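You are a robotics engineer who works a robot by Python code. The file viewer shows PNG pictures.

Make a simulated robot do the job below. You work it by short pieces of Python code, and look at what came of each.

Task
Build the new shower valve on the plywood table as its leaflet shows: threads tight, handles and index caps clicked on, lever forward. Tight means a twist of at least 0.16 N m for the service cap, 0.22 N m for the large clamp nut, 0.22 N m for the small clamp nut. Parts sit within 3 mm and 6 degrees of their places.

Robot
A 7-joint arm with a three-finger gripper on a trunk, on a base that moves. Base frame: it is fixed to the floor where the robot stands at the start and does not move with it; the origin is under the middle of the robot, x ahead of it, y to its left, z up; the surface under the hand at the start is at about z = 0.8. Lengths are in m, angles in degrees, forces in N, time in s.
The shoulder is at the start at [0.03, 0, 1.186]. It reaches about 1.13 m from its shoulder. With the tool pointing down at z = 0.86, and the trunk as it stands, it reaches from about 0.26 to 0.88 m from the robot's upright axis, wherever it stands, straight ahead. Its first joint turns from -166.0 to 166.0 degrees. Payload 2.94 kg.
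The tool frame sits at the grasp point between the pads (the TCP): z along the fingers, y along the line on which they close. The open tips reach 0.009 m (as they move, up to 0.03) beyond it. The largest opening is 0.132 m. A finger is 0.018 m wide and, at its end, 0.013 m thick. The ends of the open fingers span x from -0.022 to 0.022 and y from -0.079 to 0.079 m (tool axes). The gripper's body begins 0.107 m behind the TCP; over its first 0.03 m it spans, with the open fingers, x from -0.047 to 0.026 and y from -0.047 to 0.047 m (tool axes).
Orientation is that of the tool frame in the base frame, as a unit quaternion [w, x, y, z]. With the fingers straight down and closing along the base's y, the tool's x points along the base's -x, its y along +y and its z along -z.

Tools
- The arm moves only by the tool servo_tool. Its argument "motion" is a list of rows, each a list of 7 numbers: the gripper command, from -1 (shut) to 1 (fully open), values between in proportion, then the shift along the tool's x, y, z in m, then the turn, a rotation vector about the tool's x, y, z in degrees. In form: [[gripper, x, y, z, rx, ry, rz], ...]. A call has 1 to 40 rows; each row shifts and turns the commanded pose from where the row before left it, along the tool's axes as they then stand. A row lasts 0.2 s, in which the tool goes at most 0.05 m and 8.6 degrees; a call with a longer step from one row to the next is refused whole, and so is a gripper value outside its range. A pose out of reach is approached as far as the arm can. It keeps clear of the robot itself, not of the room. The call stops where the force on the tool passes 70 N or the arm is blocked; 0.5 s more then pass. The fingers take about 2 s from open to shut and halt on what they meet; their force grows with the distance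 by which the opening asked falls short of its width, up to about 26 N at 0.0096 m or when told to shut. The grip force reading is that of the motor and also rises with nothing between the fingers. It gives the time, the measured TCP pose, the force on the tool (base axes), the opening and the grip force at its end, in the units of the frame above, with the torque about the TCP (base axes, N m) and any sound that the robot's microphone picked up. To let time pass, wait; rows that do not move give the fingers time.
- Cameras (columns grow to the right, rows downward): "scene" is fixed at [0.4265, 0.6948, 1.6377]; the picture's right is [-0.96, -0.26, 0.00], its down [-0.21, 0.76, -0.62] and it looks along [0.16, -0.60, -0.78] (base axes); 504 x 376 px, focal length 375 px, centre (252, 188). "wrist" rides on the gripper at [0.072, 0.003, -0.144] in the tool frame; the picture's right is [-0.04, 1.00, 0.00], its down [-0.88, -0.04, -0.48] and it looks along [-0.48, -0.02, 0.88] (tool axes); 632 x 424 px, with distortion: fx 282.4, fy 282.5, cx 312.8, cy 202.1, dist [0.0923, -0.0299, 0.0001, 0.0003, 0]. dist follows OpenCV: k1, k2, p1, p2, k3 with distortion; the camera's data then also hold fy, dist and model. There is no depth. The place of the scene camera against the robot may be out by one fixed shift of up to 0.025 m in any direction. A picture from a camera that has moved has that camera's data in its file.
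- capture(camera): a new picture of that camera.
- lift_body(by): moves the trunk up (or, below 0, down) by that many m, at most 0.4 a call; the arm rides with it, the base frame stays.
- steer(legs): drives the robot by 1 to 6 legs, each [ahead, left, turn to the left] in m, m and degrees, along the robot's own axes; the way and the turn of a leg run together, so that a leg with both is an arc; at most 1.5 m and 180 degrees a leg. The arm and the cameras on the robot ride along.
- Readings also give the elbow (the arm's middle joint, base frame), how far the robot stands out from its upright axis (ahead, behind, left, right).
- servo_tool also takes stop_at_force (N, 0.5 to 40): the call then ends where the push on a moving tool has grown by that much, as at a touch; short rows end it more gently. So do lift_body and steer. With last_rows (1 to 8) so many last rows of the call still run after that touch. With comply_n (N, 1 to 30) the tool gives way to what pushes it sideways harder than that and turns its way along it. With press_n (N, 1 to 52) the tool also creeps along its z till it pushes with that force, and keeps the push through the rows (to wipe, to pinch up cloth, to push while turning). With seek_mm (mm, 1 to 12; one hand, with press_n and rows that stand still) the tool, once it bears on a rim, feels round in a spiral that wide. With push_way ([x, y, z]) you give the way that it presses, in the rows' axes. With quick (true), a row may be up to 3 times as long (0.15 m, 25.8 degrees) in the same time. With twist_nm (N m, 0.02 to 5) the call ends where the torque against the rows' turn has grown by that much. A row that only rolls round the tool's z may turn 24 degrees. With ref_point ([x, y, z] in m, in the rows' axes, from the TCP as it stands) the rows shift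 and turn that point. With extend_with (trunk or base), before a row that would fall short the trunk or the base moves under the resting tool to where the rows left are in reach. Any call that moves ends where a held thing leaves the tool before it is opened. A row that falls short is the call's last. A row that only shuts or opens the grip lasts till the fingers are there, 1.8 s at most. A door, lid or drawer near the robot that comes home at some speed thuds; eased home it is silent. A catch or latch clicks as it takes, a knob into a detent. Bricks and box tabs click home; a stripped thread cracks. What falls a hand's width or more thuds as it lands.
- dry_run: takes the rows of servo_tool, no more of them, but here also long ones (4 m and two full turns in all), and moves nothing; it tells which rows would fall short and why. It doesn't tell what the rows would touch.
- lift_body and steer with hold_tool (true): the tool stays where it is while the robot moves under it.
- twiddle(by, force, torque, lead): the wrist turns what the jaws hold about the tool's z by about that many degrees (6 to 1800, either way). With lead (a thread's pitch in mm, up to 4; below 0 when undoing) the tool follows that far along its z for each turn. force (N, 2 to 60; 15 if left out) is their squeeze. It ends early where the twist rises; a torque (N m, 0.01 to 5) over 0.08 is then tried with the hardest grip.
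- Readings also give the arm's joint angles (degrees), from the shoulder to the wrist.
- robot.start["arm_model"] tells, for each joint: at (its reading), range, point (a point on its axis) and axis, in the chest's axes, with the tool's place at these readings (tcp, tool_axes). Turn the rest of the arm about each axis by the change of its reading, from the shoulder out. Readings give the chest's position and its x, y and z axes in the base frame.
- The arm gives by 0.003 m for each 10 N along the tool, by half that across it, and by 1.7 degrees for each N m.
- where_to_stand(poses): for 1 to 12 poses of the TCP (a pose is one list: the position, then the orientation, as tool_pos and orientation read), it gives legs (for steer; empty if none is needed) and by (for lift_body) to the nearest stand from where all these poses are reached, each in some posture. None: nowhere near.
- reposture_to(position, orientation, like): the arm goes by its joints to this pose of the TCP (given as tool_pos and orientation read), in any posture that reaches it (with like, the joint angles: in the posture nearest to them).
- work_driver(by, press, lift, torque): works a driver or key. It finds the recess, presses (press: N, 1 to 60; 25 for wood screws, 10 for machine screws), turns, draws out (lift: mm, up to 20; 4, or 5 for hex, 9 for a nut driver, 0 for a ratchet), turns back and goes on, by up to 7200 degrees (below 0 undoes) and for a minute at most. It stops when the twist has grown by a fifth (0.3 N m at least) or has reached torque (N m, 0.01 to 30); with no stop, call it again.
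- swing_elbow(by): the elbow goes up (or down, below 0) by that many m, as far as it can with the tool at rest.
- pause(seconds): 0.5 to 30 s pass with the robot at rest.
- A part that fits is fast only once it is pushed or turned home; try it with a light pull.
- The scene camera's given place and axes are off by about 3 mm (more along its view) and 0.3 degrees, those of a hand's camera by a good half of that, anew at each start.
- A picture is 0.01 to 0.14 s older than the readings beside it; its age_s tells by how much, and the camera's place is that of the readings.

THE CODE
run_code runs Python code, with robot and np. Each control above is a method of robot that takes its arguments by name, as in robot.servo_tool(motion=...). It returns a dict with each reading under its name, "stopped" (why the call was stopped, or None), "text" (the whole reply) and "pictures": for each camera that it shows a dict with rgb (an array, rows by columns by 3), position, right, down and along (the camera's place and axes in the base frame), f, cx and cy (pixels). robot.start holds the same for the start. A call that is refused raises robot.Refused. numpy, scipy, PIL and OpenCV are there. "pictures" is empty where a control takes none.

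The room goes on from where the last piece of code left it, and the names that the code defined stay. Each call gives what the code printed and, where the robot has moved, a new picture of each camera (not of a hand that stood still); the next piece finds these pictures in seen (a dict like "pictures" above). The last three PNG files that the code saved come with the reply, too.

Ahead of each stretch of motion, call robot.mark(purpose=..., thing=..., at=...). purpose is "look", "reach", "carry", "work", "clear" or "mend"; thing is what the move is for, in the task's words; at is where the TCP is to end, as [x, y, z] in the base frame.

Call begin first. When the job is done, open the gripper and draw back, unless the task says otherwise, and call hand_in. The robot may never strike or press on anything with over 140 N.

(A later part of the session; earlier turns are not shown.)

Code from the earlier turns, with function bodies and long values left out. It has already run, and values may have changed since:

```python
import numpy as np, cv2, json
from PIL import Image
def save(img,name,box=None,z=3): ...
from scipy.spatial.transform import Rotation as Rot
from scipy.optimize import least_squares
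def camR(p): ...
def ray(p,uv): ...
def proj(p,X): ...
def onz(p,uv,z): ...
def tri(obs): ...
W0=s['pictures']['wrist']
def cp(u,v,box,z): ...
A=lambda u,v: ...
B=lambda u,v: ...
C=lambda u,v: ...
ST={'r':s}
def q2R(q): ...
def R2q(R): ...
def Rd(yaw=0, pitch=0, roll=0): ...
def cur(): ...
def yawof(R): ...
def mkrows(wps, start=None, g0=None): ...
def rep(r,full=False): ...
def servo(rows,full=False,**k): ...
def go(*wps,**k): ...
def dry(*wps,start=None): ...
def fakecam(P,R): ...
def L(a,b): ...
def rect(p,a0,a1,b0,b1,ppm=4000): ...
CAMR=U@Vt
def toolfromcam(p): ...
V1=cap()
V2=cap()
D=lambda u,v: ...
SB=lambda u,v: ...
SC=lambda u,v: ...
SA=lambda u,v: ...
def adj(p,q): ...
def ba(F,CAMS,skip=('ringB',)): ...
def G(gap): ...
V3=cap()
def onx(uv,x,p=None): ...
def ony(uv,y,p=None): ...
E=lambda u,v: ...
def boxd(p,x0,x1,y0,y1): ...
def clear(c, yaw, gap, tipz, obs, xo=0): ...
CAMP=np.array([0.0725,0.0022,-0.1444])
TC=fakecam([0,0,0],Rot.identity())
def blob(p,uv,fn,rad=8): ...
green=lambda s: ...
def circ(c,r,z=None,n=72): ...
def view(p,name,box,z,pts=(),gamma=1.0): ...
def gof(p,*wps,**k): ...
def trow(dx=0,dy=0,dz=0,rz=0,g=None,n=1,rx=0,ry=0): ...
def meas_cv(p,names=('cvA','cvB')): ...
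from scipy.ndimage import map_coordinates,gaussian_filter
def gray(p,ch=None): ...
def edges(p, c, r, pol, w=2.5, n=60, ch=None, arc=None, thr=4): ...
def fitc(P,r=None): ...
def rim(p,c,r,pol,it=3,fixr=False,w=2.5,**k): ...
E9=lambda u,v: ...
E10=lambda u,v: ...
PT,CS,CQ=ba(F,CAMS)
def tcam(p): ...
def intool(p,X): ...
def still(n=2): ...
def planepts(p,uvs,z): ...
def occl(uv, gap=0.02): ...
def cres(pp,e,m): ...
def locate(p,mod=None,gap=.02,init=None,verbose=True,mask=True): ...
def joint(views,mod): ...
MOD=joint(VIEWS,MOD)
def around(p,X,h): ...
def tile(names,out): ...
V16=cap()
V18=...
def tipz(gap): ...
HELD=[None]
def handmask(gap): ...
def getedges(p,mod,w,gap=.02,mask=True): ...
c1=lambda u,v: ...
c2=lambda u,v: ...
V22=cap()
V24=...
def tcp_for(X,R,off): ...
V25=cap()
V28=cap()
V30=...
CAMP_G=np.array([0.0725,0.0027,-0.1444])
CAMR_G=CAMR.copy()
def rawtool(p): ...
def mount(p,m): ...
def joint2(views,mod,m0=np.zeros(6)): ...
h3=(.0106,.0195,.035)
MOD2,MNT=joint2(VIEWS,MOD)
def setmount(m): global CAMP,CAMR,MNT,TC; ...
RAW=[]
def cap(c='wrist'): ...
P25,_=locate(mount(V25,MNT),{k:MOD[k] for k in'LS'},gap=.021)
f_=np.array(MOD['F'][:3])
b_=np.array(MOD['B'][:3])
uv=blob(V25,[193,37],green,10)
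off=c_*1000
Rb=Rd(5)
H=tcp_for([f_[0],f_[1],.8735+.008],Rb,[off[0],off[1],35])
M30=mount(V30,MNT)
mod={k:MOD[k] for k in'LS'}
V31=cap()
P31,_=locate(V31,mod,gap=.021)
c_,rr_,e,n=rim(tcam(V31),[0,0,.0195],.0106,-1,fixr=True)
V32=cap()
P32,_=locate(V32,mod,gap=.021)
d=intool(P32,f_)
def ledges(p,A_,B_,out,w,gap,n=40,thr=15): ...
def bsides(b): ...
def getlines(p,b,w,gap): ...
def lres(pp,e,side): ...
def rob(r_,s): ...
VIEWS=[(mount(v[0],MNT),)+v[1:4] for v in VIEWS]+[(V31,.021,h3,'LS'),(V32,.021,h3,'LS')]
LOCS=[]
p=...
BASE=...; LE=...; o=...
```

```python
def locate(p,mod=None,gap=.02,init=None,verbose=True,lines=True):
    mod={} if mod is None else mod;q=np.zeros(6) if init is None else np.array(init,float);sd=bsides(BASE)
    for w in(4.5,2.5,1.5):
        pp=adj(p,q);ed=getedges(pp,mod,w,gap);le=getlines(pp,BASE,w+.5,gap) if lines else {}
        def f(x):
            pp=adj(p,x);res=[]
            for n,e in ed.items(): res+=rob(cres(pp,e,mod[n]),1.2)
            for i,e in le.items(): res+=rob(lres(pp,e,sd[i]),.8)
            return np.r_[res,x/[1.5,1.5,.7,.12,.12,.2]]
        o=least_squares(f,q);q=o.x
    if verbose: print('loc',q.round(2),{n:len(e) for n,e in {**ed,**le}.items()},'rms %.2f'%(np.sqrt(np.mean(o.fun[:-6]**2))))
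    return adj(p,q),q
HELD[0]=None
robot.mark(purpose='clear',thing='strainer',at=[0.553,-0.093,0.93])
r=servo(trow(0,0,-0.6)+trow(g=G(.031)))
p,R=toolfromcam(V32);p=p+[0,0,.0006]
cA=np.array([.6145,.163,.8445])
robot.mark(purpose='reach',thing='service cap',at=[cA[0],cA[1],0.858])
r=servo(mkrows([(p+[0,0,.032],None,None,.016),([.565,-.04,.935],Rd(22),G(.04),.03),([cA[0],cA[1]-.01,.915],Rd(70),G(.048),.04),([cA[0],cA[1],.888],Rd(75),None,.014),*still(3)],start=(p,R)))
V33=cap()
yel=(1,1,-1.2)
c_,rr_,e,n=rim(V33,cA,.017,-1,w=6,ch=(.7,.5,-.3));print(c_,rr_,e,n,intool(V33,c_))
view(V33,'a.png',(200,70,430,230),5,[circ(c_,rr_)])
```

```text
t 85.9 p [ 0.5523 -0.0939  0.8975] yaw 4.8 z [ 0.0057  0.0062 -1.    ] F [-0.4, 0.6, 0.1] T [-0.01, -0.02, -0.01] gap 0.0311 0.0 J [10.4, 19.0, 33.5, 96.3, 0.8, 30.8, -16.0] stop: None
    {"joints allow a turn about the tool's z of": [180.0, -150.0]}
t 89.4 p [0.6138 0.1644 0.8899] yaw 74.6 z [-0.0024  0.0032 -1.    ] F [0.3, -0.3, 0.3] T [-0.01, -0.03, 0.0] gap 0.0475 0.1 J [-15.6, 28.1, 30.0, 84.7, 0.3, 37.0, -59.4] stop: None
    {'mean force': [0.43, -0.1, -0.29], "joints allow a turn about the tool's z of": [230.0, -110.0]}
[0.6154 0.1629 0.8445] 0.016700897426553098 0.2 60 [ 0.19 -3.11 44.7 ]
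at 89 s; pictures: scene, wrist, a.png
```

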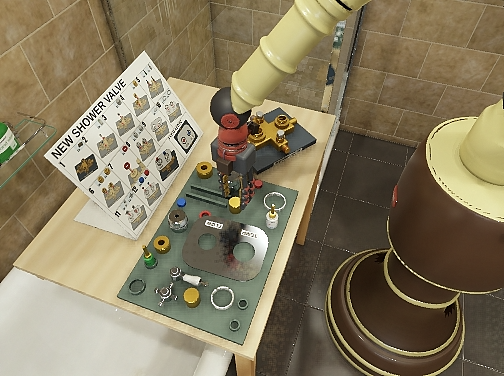

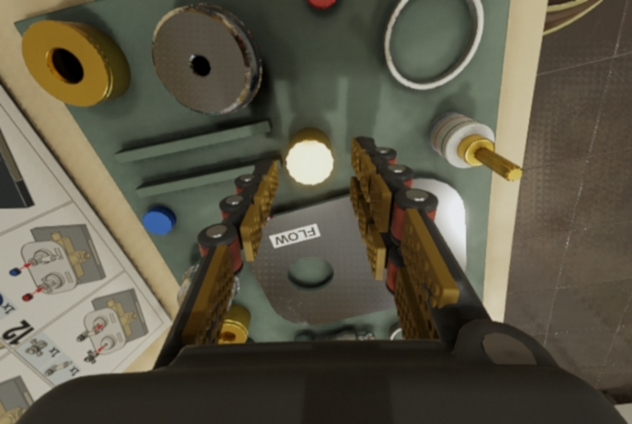

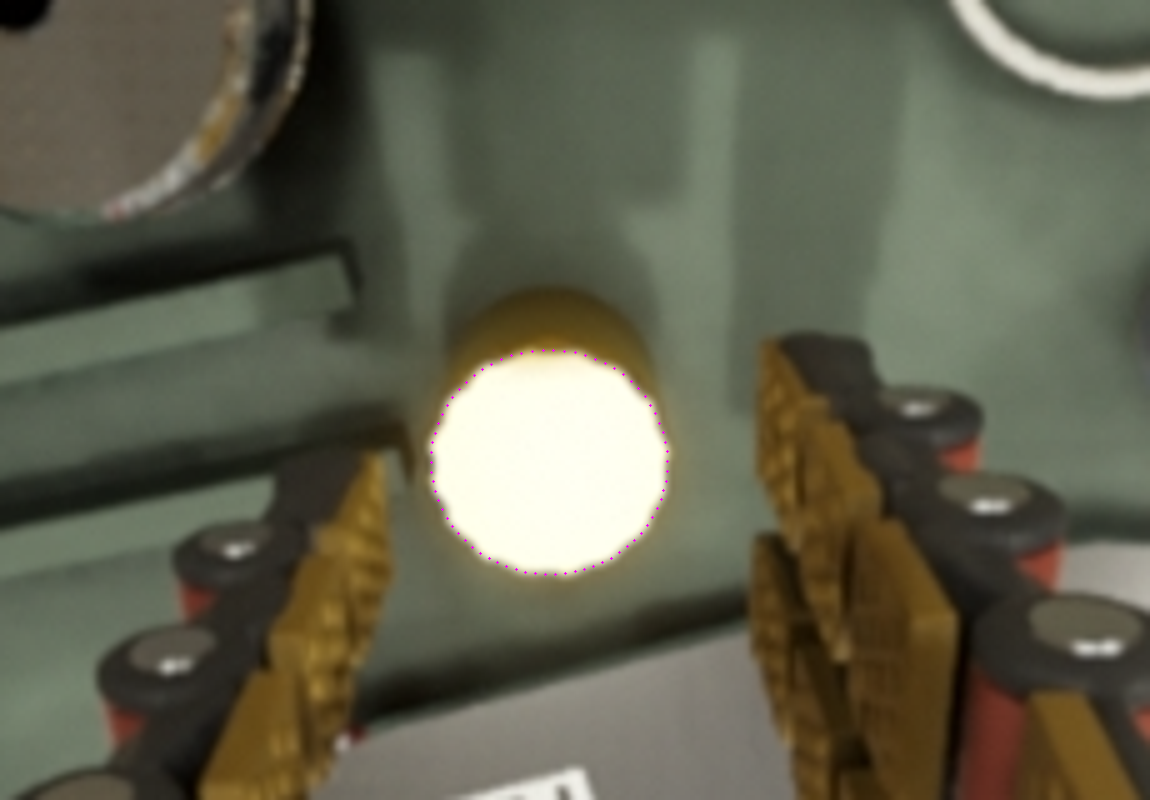

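```python
r=servo(trow(0.2,-3.1,15,n=2)+trow(0,0,15.5,n=3)+trow(n=1),stop_at_force=4)
V34=cap();c_,rr_,e,n=rim(V34,c_,.0167,-1,w=5,fixr=True,ch=(.7,.5,-.3));d=intool(V34,c_);print(c_,e,n,d)
if not r['stopped'] and abs(d[0])<2:
    r=servo(trow(g=G(.02))+trow(g=G(.02)))
    V35=cap();c_,rr_,e,n=rim(V35,c_,.0167,-1,w=3,fixr=True,ch=(.7,.5,-.3));print(c_,e,n,intool(V35,c_))
    view(V35,'a.png',(240,110,400,240),6,[circ(c_,rr_),circ(c_,rr_,.8125)],gamma=.8)
```

```text
t 91.3 p [0.6163 0.1623 0.8594] yaw 74.6 z [-0.0024  0.0032 -1.    ] F [0.1, 0.3, 0.2] T [-0.02, -0.01, 0.01] gap 0.0475 0.0 J [-15.3, 31.0, 30.9, 83.2, 0.3, 34.7, -59.7] stop: None
    {"joints allow a turn about the tool's z of": [230.0, -110.0]}
[0.6156 0.1653 0.8445] 0.38 57 [-2.21  0.47 15.54]
at 91 s; pictures: scene, wrist
```

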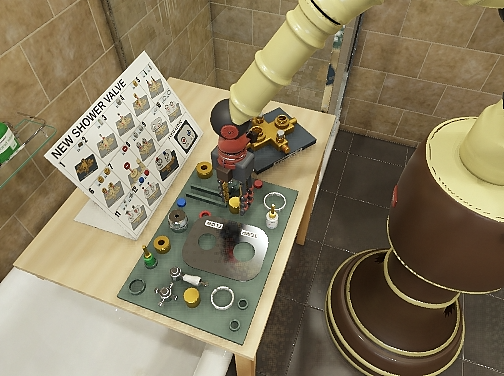

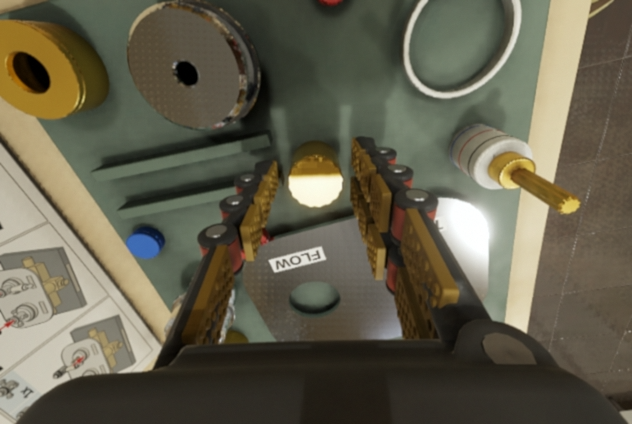

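```python
V34=cap();c_,rr_,e,n=rim(V34,c_,.0167,-1,w=3,fixr=False,ch=(1,0,-.5));print(c_,rr_,e,n,intool(V34,c_))
view(V34,'a.png',(260,125,375,225),9,[circ(c_,rr_),circ(c_,.017,.8125)],gamma=.8)
```

```text
[0.6156 0.1651 0.8445] 0.016963686950517094 0.37 57 [-2.02  0.48 15.54]
at 91 s; pictures: a.png
```

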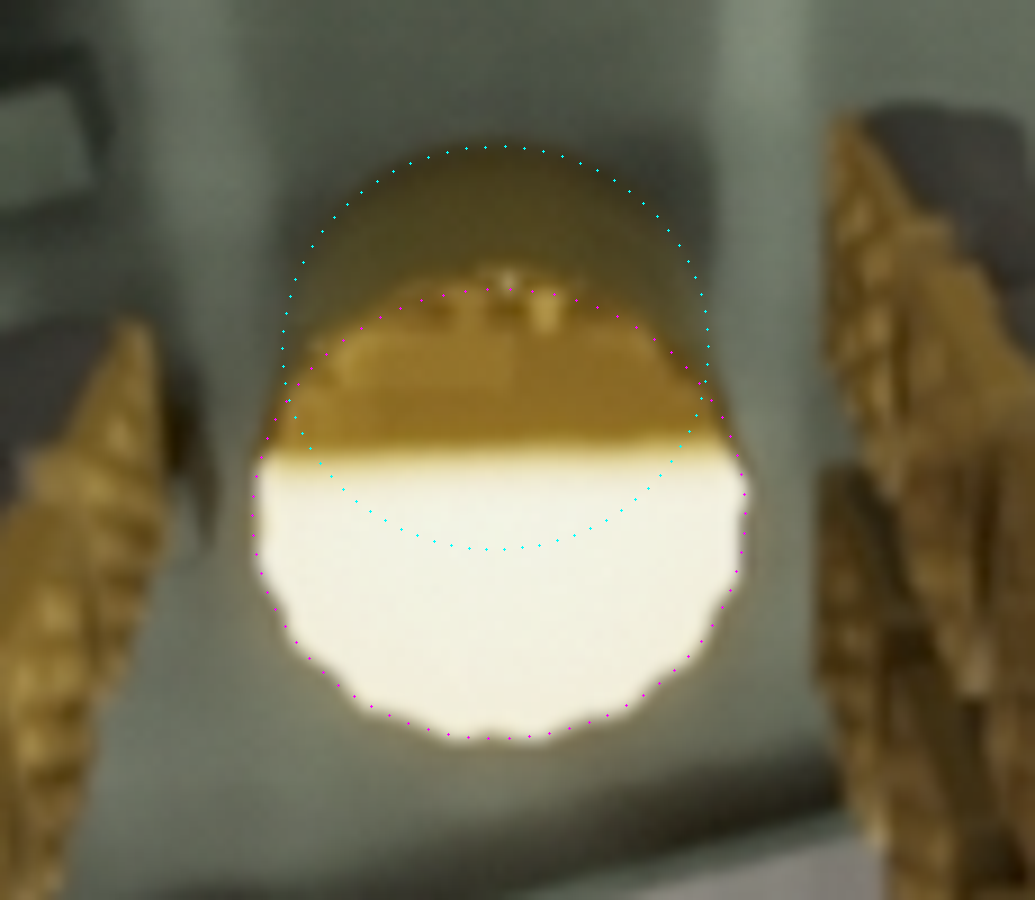

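```python
r=servo(trow(-1.4,0.2,0.5,g=G(.042))+trow(g=G(.02))+trow(g=G(.02)))
V35=cap();c_,rr_,e,n=rim(V35,c_,.0168,-1,w=3,fixr=False,ch=(1,0,-.5));print(c_,rr_,e,n,intool(V35,c_))
view(V35,'a.png',(260,125,375,225),8,[circ(c_,rr_),circ(c_,.017,.8125)],gamma=.8)
```

```text
t 92.5 p [0.6174 0.1638 0.8604] yaw 74.6 z [-0.0044 -0.0008 -1.    ] F [-1.1, 1.2, 2.3] T [0.02, 0.03, -0.02] gap 0.0335 25.9 J [-15.5, 31.3, 30.8, 82.9, 0.3, 35.0, -59.4] stop: None
    {'mean force': [-0.65, 0.78, 1.65], "joints allow a turn about the tool's z of": [230.0, -110.0]}
[0.6148 0.1645 0.8445] 0.01696900803091268 0.39 56 [ 0.35  0.01 14.56]
at 93 s; pictures: scene, wrist, a.png
```

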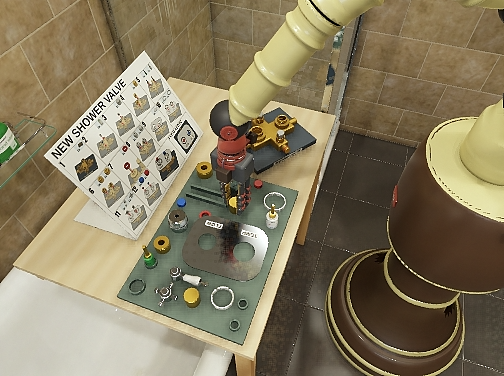

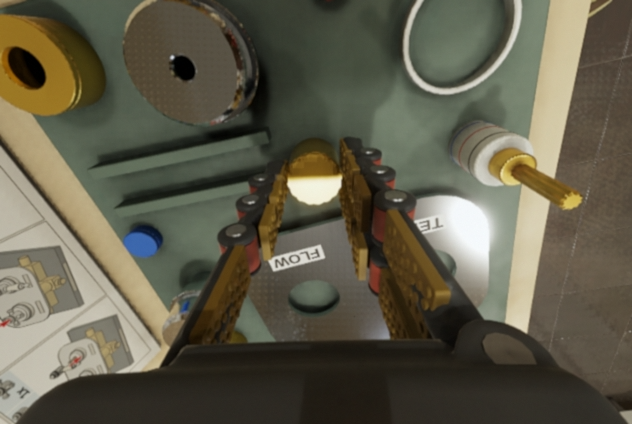

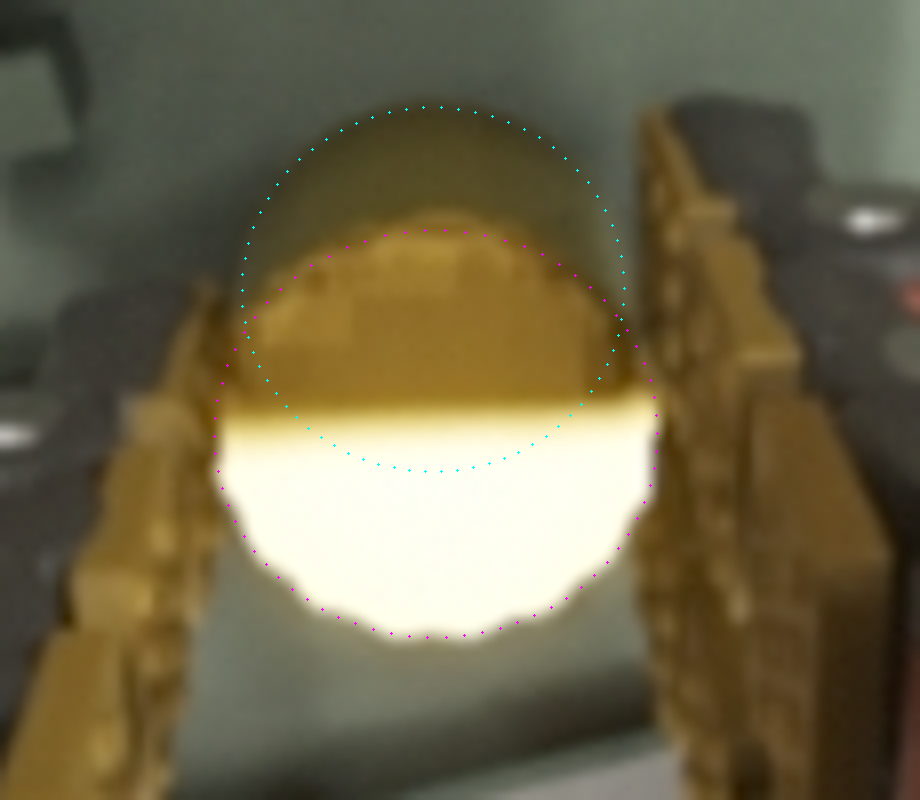

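```python
HELD[0]=(.017,.0145,.0465);Rb=Rd(143);H=tcp_for([b_[0],b_[1],.877+.006],Rb,[.3,0,46.5])
robot.mark(purpose='carry',thing='service cap',at=[b_[0],b_[1],0.905])
p,R=toolfromcam(V35)
r=gof(V35,(p+[0,0,.03],None,None,.015),(p+[0,-.02,.075],Rd(84),None,.03),(H+[0,.025,.018],Rd(138),None,.04),(H+[0,0,.008],Rb,None,.016),(H,None,None,.01),*still(3))
mod={k:MOD[k] for k in'LS'}
V36=cap();P36,_=locate(V36,mod,gap=.0335);print(intool(P36,[b_[0],b_[1],.877]),intool(P36,b_))
c_,rr_,e,n=rim(tcam(V36),[0,0,.0145],.0169,-1,ch=(1,0,-.5));print(c_*1000,rr_,e,n)
T,R=toolfromcam(P36)
view(P36,'a.png',(200,70,430,250),6,[circ(b_,.0125),circ(b_,.0106,.877),T+R.apply(circ([.0003,0,.0465],.017)),T+R.apply(circ([.0003,0,.0145],.017))],gamma=.8)
```

```text
t 96.0 p [ 0.635  -0.1603  0.9282] yaw 143.4 z [-0.0006  0.0044 -1.    ] F [0.4, 0.6, -1.0] T [-0.02, 0.0, 0.02] gap 0.0335 25.8 J [15.0, 27.5, 28.0, 82.2, 0.5, 42.2, -158.8] stop: None
    {'mean force': [-0.1, -0.23, -1.1], "joints allow a turn about the tool's z of": [330.0, -10.0]}
loc [-0.74  0.9  -0.11  0.04  0.03 -0.02] {0: 30, 1: 20, 2: 15} rms 0.28
[-1.34 -0.29 50.78] [-1.27 -0.19 66.12]
[ 0.6696 -0.3045 14.5   ] 0.01671920094293832 0.37 45
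at 96 s; pictures: scene, wrist, a.png
```

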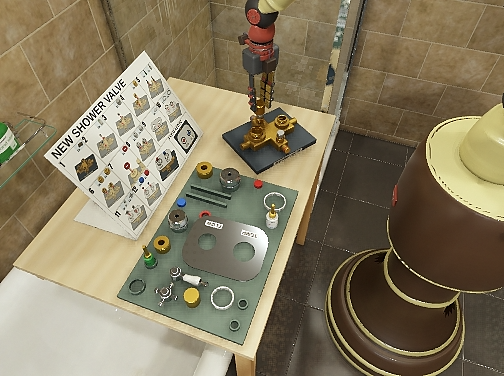

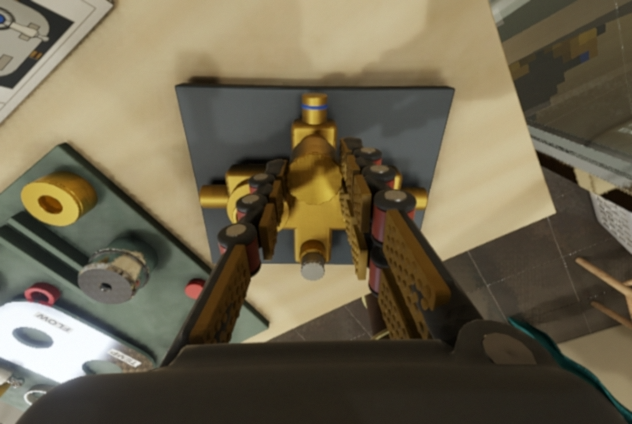

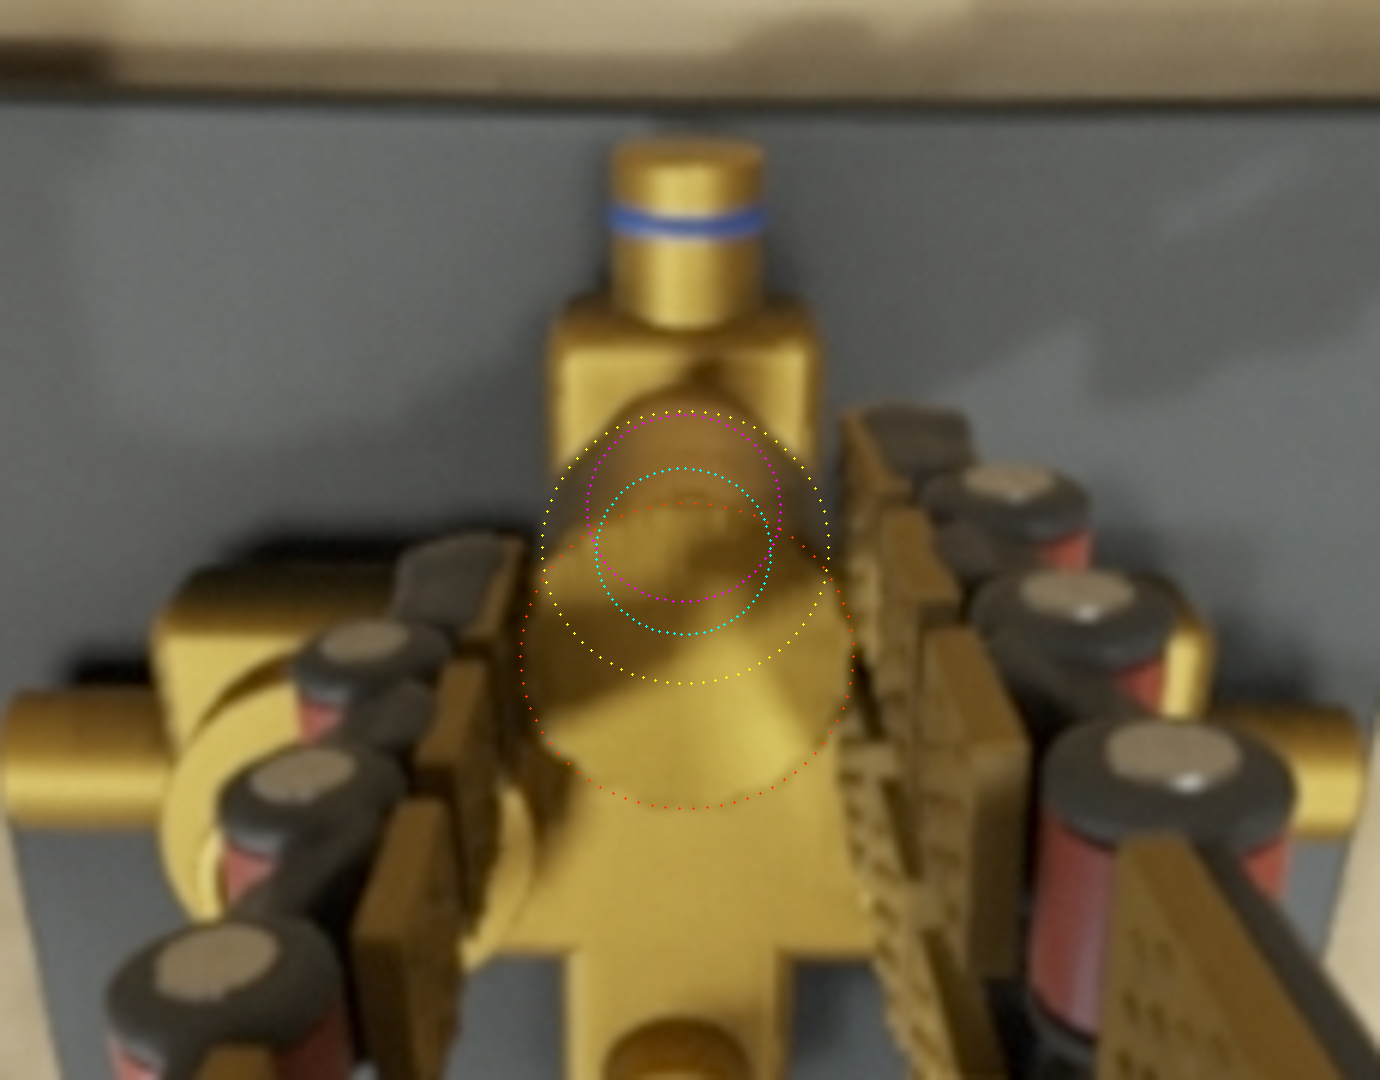

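```python
r=servo(trow(-1.6,0,4,n=1)+trow(0,0,32,n=10),stop_at_force=5)
V37=cap();P37,_=locate(V37,mod,gap=.0335);print(intool(P37,b_),toolfromcam(P37)[0])
c_,rr_,e,n=rim(tcam(V37),[0,0,.0145],.0169,-1,ch=(1,0,-.5));print(c_*1000,rr_,e,n)
```

```text
t 98.2 p [ 0.635  -0.1581  0.9077] yaw 143.4 z [-0.0019  0.007  -1.    ] F [0.0, 0.7, -0.8] T [0.01, 0.01, 0.0] gap 0.0335 25.8 J [14.9, 28.8, 28.7, 81.8, 0.6, 40.5, -158.7] stop: stopped in row 8: the force on the tool changed by as much as was asked; the commanded pose now lies on the row's line, as far along as the tool got
    {"joints allow a turn about the tool's z of": [330.0, -10.0], 'stopped in row 8': "the force on the tool changed by as much as was asked; the commanded pose now lies on the row's line, as far along as the tool got"}
loc [-0.25  0.06  0.67  0.02  0.04 -0.01] {0: 28, 1: 20, 2: 11} rms 0.23
[-0.31  0.74 46.72] [ 0.6328 -0.1583  0.9084]
[ 0.8401 -0.3294 14.5   ] 0.01673299697754372 0.44 48
at 98 s; pictures: scene, wrist
```

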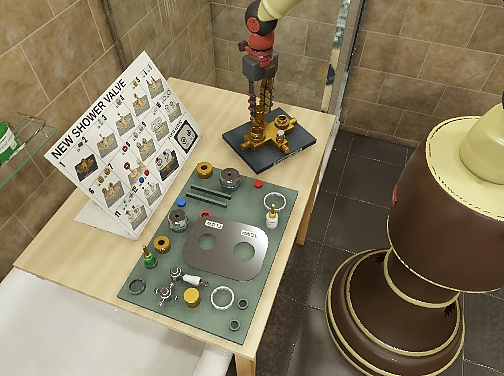

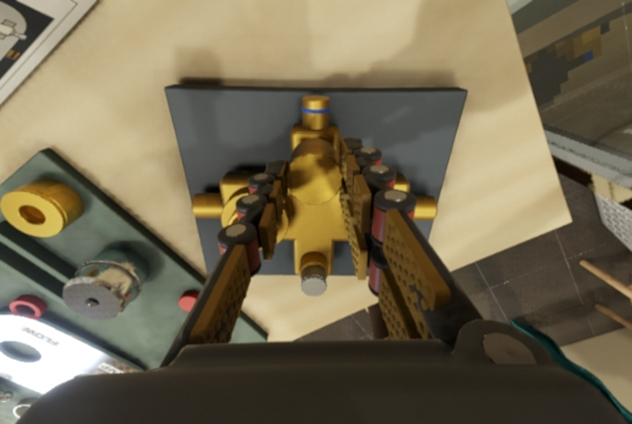

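```python
r=servo(trow(-0.8,0.9,-0.3)+trow(n=1)+trow(0,0,15,n=7),stop_at_force=5)
V38=cap();P38,_=locate(V38,mod,gap=.0335);print(intool(P38,b_),toolfromcam(P38)[0])
c_,rr_,e,n=rim(tcam(V38),[0,0,.0145],.0169,-1,ch=(1,0,-.5));print(c_*1000,rr_,e,n)
T,R=toolfromcam(P38)
view(P38,'a.png',(260,100,375,225),8,[circ(b_,.0125,.8455),T+R.apply(circ([.0003,0,.0465],.017))],gamma=.8)
```

```text
t 100.1 p [ 0.6331 -0.1576  0.9011] yaw 143.3 z [-0.0019  0.007  -1.    ] F [-0.3, 3.2, -0.5] T [0.09, -0.01, -0.02] gap 0.0335 25.9 J [15.0, 29.1, 29.1, 81.9, 0.8, 39.7, -158.9] stop: stopped in row 7: the force on the tool changed by as much as was asked; the commanded pose now lies on the row's line, as far along as the tool got
    {"joints allow a turn about the tool's z of": [330.0, -10.0], 'stopped in row 7': "the force on the tool changed by as much as was asked; the commanded pose now lies on the row's line, as far along as the tool got"}
loc [-0.28  0.33 -0.07  0.01  0.02 -0.06] {0: 29, 1: 20, 2: 9} rms 0.16
[ 1.57  0.05 39.74] [ 0.6308 -0.1577  0.9014]
[ 0.5373 -0.2006 14.5   ] 0.016541974721023932 0.43 47
at 100 s; pictures: scene, wrist, a.png
```

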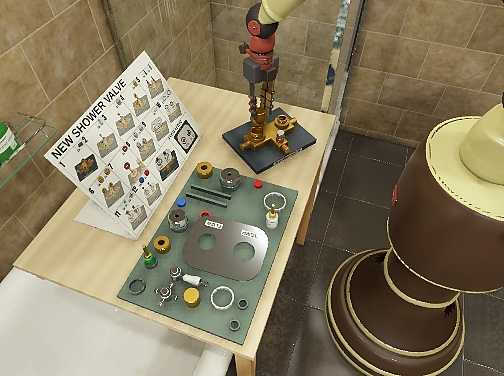

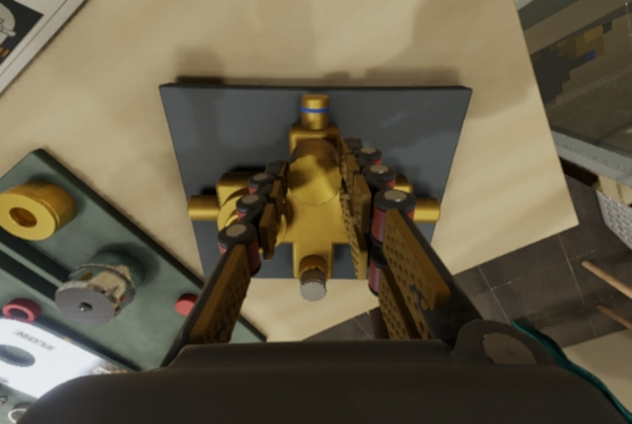

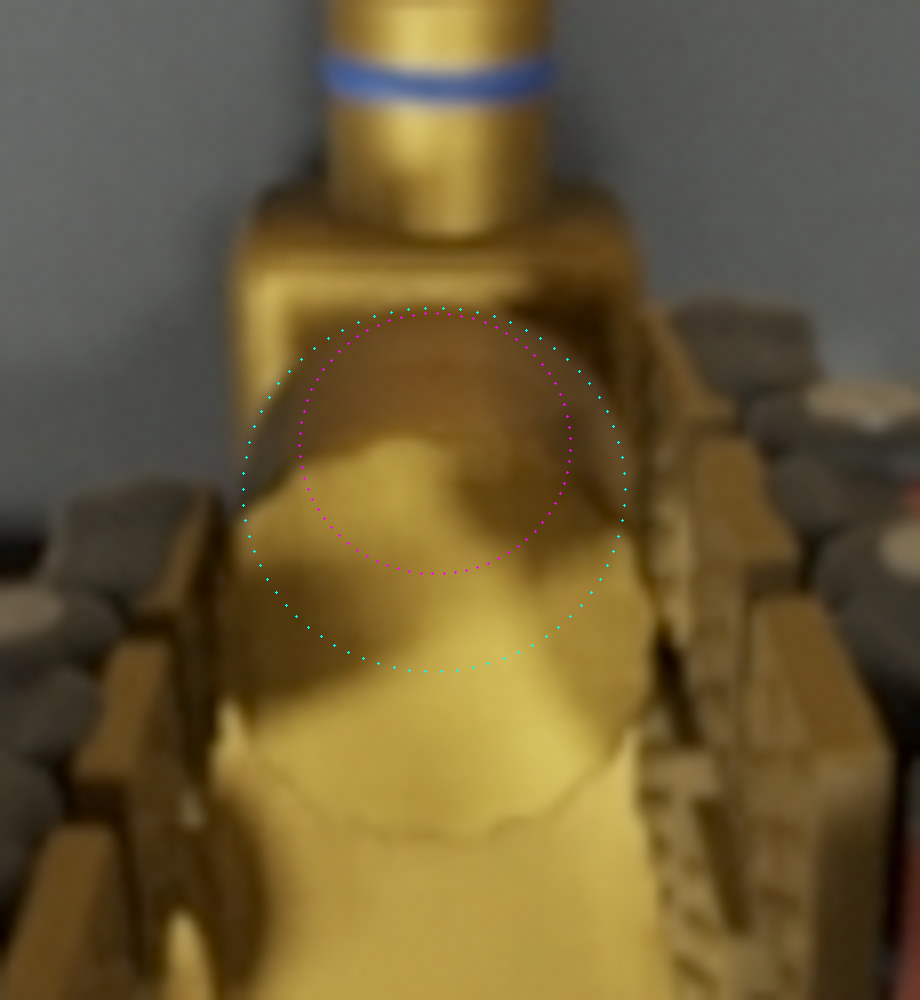

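```python
robot.mark(purpose='work',thing='service cap',at=[b_[0],b_[1],0.896])
r=servo(trow(0.5,0,0)+trow(rz=160,n=10),press_n=5,twist_nm=0.12,full=True)
V39=cap();P39,_=locate(V39,mod,gap=.0335);print(intool(P39,b_),toolfromcam(P39)[0])
c_,rr_,e,n=rim(tcam(V39),[0,0,.0145],.0169,-1,ch=(1,0,-.5));print(c_*1000,rr_,e,n)
```

```text
t 102.8 p [ 0.6336 -0.1593  0.9007] yaw -16.7 z [ 0.004  -0.0006 -1.    ] F [0.8, 2.3, 3.4] T [0.03, 0.04, 0.03] gap 0.0335 26.0 J [15.0, 29.1, 29.4, 81.6, 0.3, 39.4, 1.5] stop: None
    {"joints allow a turn about the tool's z of": [170.0, -170.0]}
t: 102.8
tool_pos: [0.6336, -0.1593, 0.9007]
orientation: [0.002, 0.145, 0.989, 0.0]
wrist_force: [0.8, 2.3, 3.4]
ft_torque: [0.03, 0.04, 0.03]
finger_gap: 0.0335
grasp_force: 26.0
joint angles: [15.0, 29.1, 29.4, 81.6, 0.3, 39.4, 1.5]
elbow: [0.3394, -0.0846, 1.4637]
joints allow a turn about the tool's z of: [170.0, -170.0]
trunk travel left (down, up): [-0.25, 0.29]
robot x, y, heading: [0.0021, 0.0008, -0.0]
stands out: [0.694, 0.27, 0.273, 0.27]
chest position: [0.0062, 0.0006, 1.185]
chest axes: [[1.0, 0.0, -0.005], [0.0, 1.0, -0.0002], [0.005, 0.0002, 1.0]]
loc [-1.26 -0.79  1.12 -0.07 -0.02  0.08] {'L': 72, 'S': 69, 0: 29, 1: 21, 3: 10} rms 0.27
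[ 1.04  0.22 38.81] [ 0.6328 -0.1588  0.9005]
[ 0.5655  0.5674 14.5   ] 0.016946890064500064 0.48 36
at 103 s; pictures: scene, wrist
```

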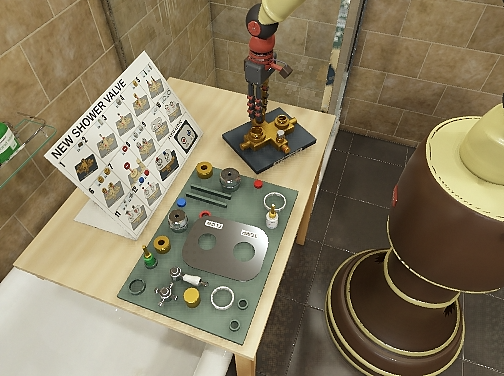

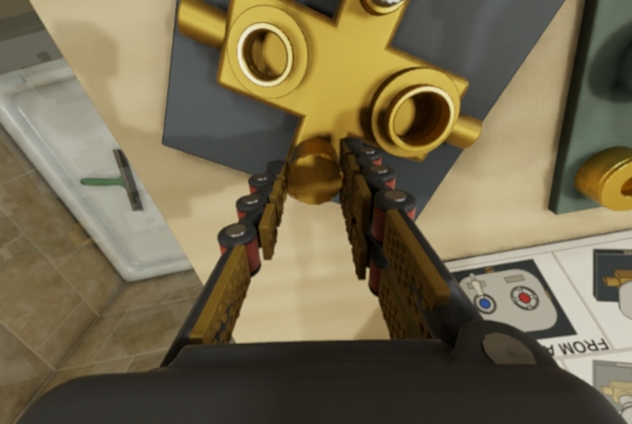

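```python
r=servo(trow(rz=165,n=14),press_n=5,twist_nm=0.12)
V40=cap();P40,_=locate(V40,mod,gap=.0335);print(intool(P40,b_),toolfromcam(P40)[0])
```

```text
t 106.0 p [ 0.6323 -0.1584  0.8999] yaw 178.4 z [-0.006   0.0021 -1.    ] F [-3.5, 3.9, 3.7] T [0.01, 0.11, 0.01] gap 0.0335 25.9 J [14.9, 29.4, 29.6, 81.0, 0.2, 40.2, 166.7] stop: None
    {"joints allow a turn about the tool's z of": [0.0, -340.0]}
loc [-0.45  0.5  -0.17  0.02  0.08  0.2 ] {'L': 51, 'S': 70, 0: 39, 1: 13, 2: 22} rms 0.33
[ 0.98 -0.18 38.59] [ 0.6314 -0.1587  0.9003]
at 106 s; pictures: scene, wrist
```

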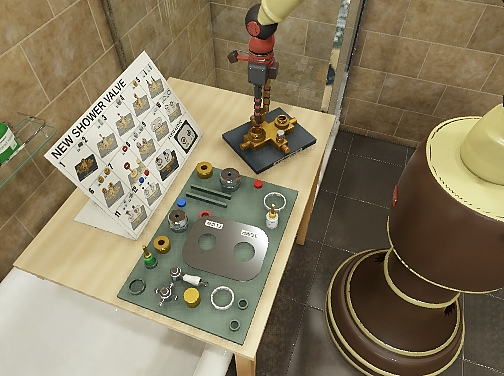

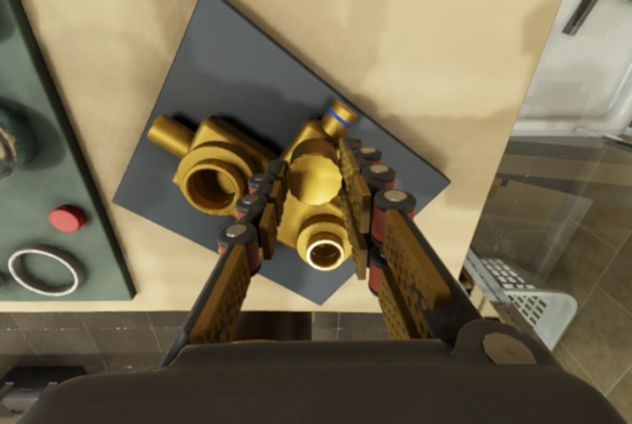

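```python
r=servo(trow(0,0,-3.5,n=4)+trow(n=2),stop_at_force=8)
V41=cap();P41,_=locate(V41,mod,gap=.0335);print(intool(P41,b_),toolfromcam(P41)[0])
```

```text
t 107.3 p [ 0.6323 -0.1584  0.8999] yaw 178.2 z [-0.006   0.0021 -1.    ] F [-2.4, 3.5, -4.5] T [-0.06, 0.1, -0.01] gap 0.0332 25.5 J [14.9, 29.1, 29.7, 81.3, 0.3, 39.9, 166.6] stop: None
    {'mean force': [-1.73, 3.79, -4.19], "joints allow a turn about the tool's z of": [0.0, -340.0]}
loc [-0.16 -0.69  0.75  0.    0.15 -0.08] {'L': 50, 'S': 68, 0: 39, 1: 12, 2: 22} rms 0.31
[ 1.04  0.06 38.42] [ 0.6313 -0.1585  0.9001]
at 107 s; pictures: scene, wrist
```

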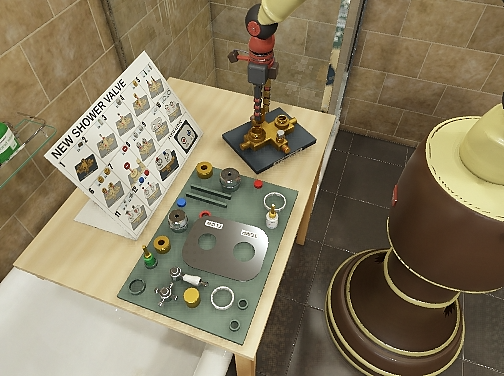

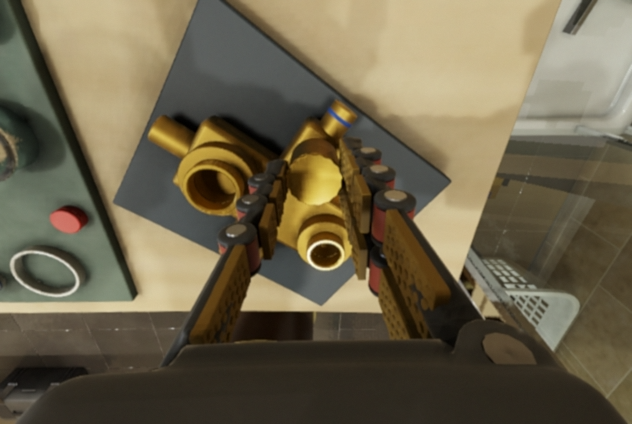

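```python
def b2t(v): return cur()[1].inv().apply(np.array(v,float))
def backstroke(deg,gopen,gshut,dz=0,shift=(0,0,0)):
    sft=b2t(shift)
    rows=trow(sft[0],sft[1],dz)+trow(g=G(gopen))+trow(rz=-deg,n=int(np.ceil(deg/23.5)),g=G(gopen))+trow(g=G(gopen))+trow(g=G(gshut))+trow(g=G(gshut))
    return servo(rows)
r=backstroke(320,.043,.02,dz=1.4,shift=(-.25,.5,0))
V42=cap();P42,_=locate(V42,mod,gap=.0335);print(intool(P42,b_),toolfromcam(P42)[0])
r=servo(trow(rz=318,n=27),press_n=4,twist_nm=0.11)
V43=cap();P43,_=locate(V43,mod,gap=.0335);print(intool(P43,b_),toolfromcam(P43)[0])
```

```text
t 112.5 p [ 0.6344 -0.1587  0.9011] yaw 138.4 z [ 0.0012 -0.0026 -1.    ] F [2.3, 0.8, 0.3] T [-0.01, -0.01, 0.03] gap 0.0337 26.2 J [14.9, 28.4, 30.7, 80.7, 0.1, 39.8, -153.4] stop: None
    {'mean force': [0.51, 0.55, 0.0], "joints allow a turn about the tool's z of": [320.0, -20.0]}
loc [-1.02 -0.24 -0.32 -0.01  0.03  0.02] {0: 24, 1: 23, 2: 10} rms 0.21
[-0.02  0.11 39.6 ] [ 0.632  -0.1583  0.9013]
t 118.4 p [ 0.6337 -0.1588  0.899 ] yaw 180.0 z [ 0.002  0.004 -1.   ] F [1.8, 2.3, 0.8] T [0.0, 0.0, 0.04] gap 0.0332 25.5 J [15.0, 28.4, 31.0, 80.5, 0.6, 39.8, 164.6] stop: None
    {"joints allow a turn about the tool's z of": [0.0, -330.0]}
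loc [-1.29  0.5  -0.13  0.03  0.12  0.1 ] {'L': 53, 'S': 72, 0: 39, 1: 13, 2: 23} rms 0.34
[-0.55 -0.04 38.61] [ 0.6326 -0.1586  0.9003]
at 118 s; pictures: scene, wrist
```

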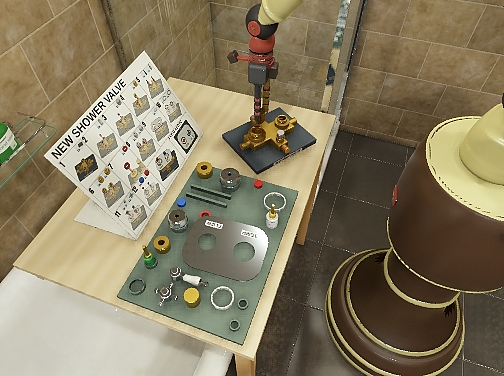

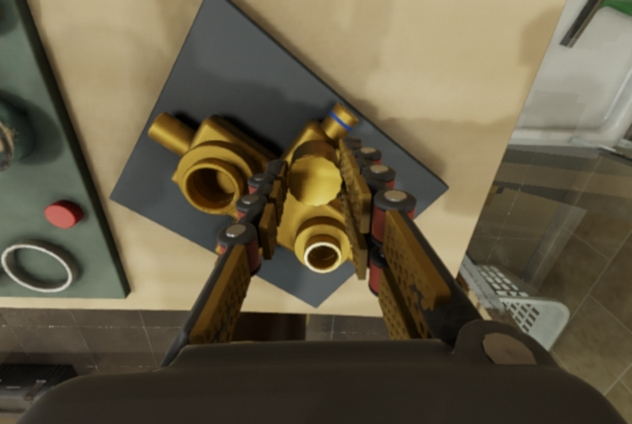

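```python
r=backstroke(320,.043,.02,dz=0,shift=(.2,.3,0))
V44=cap();P44,_=locate(V44,mod,gap=.0335);print(intool(P44,b_),toolfromcam(P44)[0])
r=servo(trow(rz=320,n=27),press_n=4,twist_nm=0.11)
V45=cap();P45,_=locate(V45,mod,gap=.0335);print(intool(P45,b_),toolfromcam(P45)[0])
```

```text
t 123.6 p [ 0.6343 -0.1604  0.8986] yaw 140.0 z [ 0.0002  0.0063 -1.    ] F [3.1, 0.2, 0.5] T [0.04, -0.05, 0.01] gap 0.0338 25.8 J [15.0, 28.2, 31.7, 79.8, 0.7, 40.0, -155.5] stop: None
    {'mean force': [0.74, 0.28, -0.21], "joints allow a turn about the tool's z of": [320.0, -10.0]}
loc [-0.91  0.86 -0.36  0.03  0.03  0.01] {0: 25, 1: 22, 2: 9} rms 0.23
[-0.49 -0.03 37.11] [ 0.6323 -0.159   0.8988]
t 129.5 p [ 0.6345 -0.1594  0.8974] yaw -179.9 z [ 0.004  0.004 -1.   ] F [0.0, 0.9, 3.7] T [-0.04, 0.03, 0.05] gap 0.0338 26.2 J [14.9, 28.3, 31.8, 79.9, 0.5, 39.5, 164.5] stop: None
    {"joints allow a turn about the tool's z of": [0.0, -330.0]}
loc [-0.54 -0.31  0.52  0.02  0.15  0.09] {'L': 51, 'S': 68, 0: 39, 1: 12, 2: 24} rms 0.32
[-0.84 -0.01 35.85] [ 0.6328 -0.1585  0.8975]
at 129 s; pictures: scene, wrist
```

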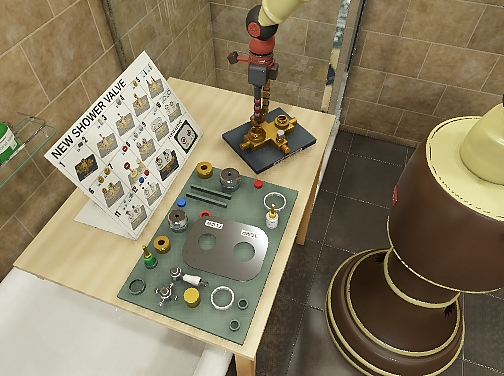

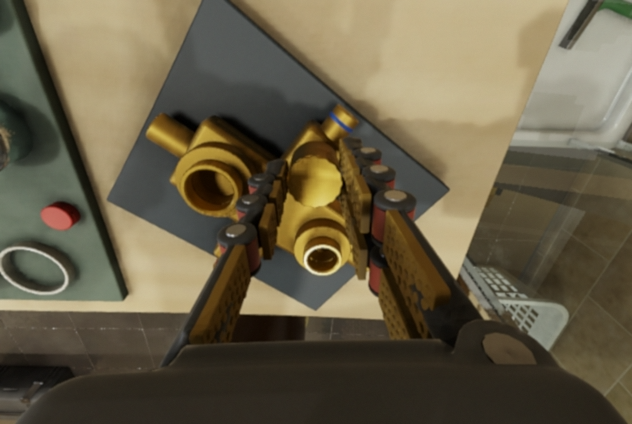

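```python
r=backstroke(320,.043,.02,dz=-1,shift=(0,0,0))
r=servo(trow(rz=320,n=27),press_n=4,twist_nm=0.11)
V46=cap();P46,_=locate(V46,mod,gap=.0335);print(intool(P46,b_),toolfromcam(P46)[0])
c_,rr_,e,n=rim(tcam(V46),[0,0,.0145],.0169,-1,ch=(1,0,-.5));print(c_*1000,rr_,e,n)
```

```text
t 135.2 p [ 0.6341 -0.1593  0.8955] yaw 140.4 z [ 0.0032  0.0031 -1.    ] F [0.2, -0.2, -1.2] T [0.01, -0.03, 0.01] gap 0.0338 25.8 J [15.0, 28.1, 32.4, 79.4, 0.5, 39.7, -155.7] stop: None
    {'mean force': [-0.02, -0.1, 0.11], "joints allow a turn about the tool's z of": [320.0, -10.0]}
t 137.7 p [ 0.6338 -0.1583  0.8956] yaw 37.8 z [-0.0032  0.0031 -1.    ] F [1.8, 0.1, -0.2] T [0.06, -0.02, -0.2] gap 0.0333 26.1 J [14.8, 28.1, 32.3, 79.4, 0.1, 40.0, -52.8] stop: stopped in row 11: the torque grew by the amount asked; the commanded pose is now the measured one
    {"joints allow a turn about the tool's z of": [220.0, -120.0], 'stopped in row 11': 'the torque grew by the amount asked; the commanded pose is now the measured one'}
loc [-0.85 -0.14 -0.12 -0.05 -0.06  0.04] {'S': 72, 0: 12, 2: 23, 3: 23} rms 0.20
[ 0.62  0.03 34.37] [ 0.6326 -0.1579  0.896 ]
[-0.931   0.1459 14.5   ] 0.0169424655044502 0.3 57
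at 138 s; pictures: scene, wrist
```

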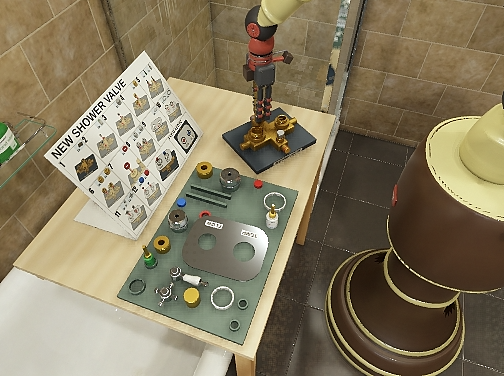

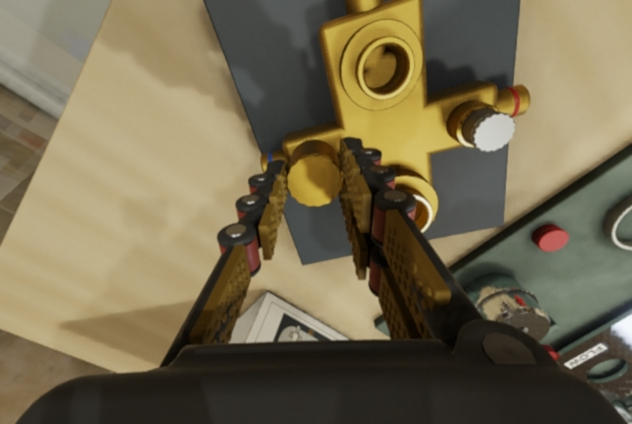

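```python
def snug(target,step=0.8,nmax=12,dz=0):
    for i in range(nmax):
        r=robot.servo_tool(motion=trow(rz=step,dz=dz)+trow(n=1));ST['r']=r
        tz=r['ft_torque'][2];print(i,'J7',r['joint angles'][6],'yaw %.1f'%yawof(cur()[1]),r['ft_torque'],r['wrist_force'],[l for l in r['text'].split('\n') if 'sound' in l or 'hear' in l])
        if tz>=target: break
    return r
r=snug(0.21)
```

```text
0 J7 -52.9 yaw 37.8 [0.03, -0.03, 0.01] [3.5, 1.5, -0.8] []
1 J7 -52.3 yaw 37.2 [0.02, -0.05, 0.18] [2.9, 1.4, -0.5] []
2 J7 -51.7 yaw 36.5 [0.02, -0.09, 0.23] [2.1, 1.5, 0.6] []
at 139 s; pictures: scene, wrist
```

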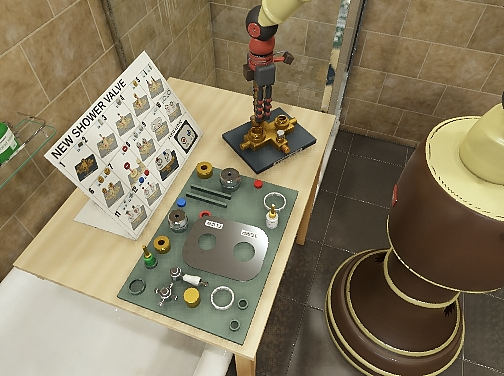

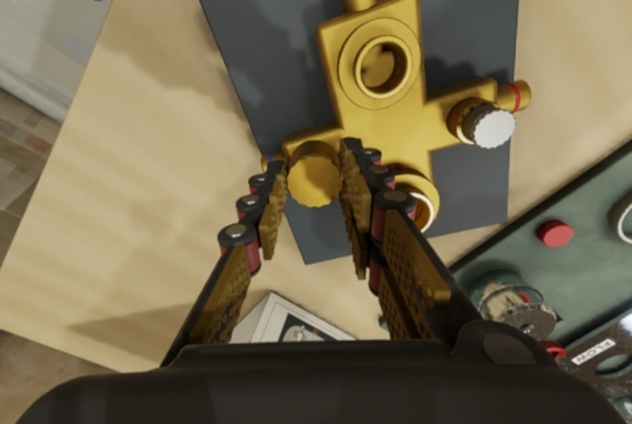

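```python
r=snug(0.0,nmax=1)
def tq(n=3):
    v=[robot.servo_tool(motion=trow(n=1))['ft_torque'][2] for i in range(n)];print(v,np.mean(v));return np.mean(v)
tq(2)
```

```text
0 J7 -51.0 yaw 35.9 [0.04, -0.01, 0.24] [2.1, 1.4, 0.8] []
[0.24, 0.28] 0.26
at 140 s; pictures: scene, wrist
```

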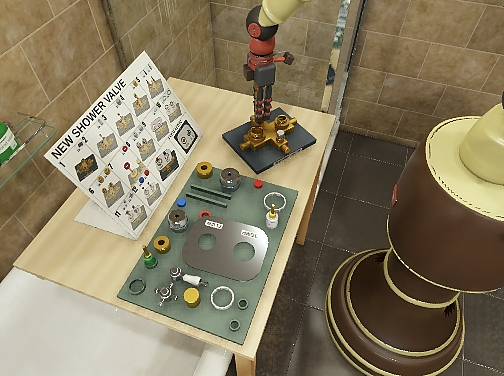

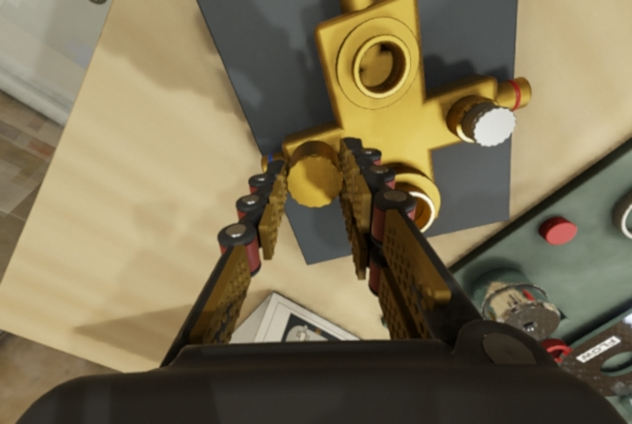

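```python
V47=cap();P47,_=locate(V47,mod,gap=.0335)
M={k:mount(v,MNT) for k,v in dict(V1=V1,V2=V2,V3=V3,V16=V16,V18=V18,V28=V28,V30=V30,W0=W0,V22=V22,V24=V24).items()}
def ortho(p,z,x0,x1,y0,y1,ppm=5000):
    # picture: up=+x, left=+y
    xx,yy=np.meshgrid(np.arange(x1,x0,-1/ppm),np.arange(y1,y0,-1/ppm),indexing='ij')
    X=np.stack([xx,yy,np.full_like(xx,z)],-1).reshape(-1,3);uv=proj(p,X).reshape(xx.shape+(2,)).astype(np.float32)
    im=cv2.remap(p['rgb'],uv[...,0],uv[...,1],cv2.INTER_CUBIC)
    for x in np.arange(np.ceil(x0*50)/50,x1,.02):
        v=int((x1-x)*ppm);im[v,::4]=(255,0,255);cv2.putText(im,'%d'%round(x*1000),(2,v-2),0,.45,(255,255,0),1)
    for y in np.arange(np.ceil(y0*50)/50,y1,.02):
        u=min(int((y1-y)*ppm),im.shape[1]-1);im[::4,u]=(255,0,255);cv2.putText(im,'%d'%round(y*1000),(u+2,12),0,.45,(255,255,0),1)
    return im
Image.fromarray(np.hstack([ortho(M[k],.833,.575,.735,.36,.485,4600) for k in('V2','V16','V18')])).save('a.png')
```

```text
loc [ 0.73  0.79  0.24 -0.   -0.08  0.03] {'S': 72, 0: 13, 2: 22, 3: 26} rms 0.19
at 140 s; pictures: a.png
```

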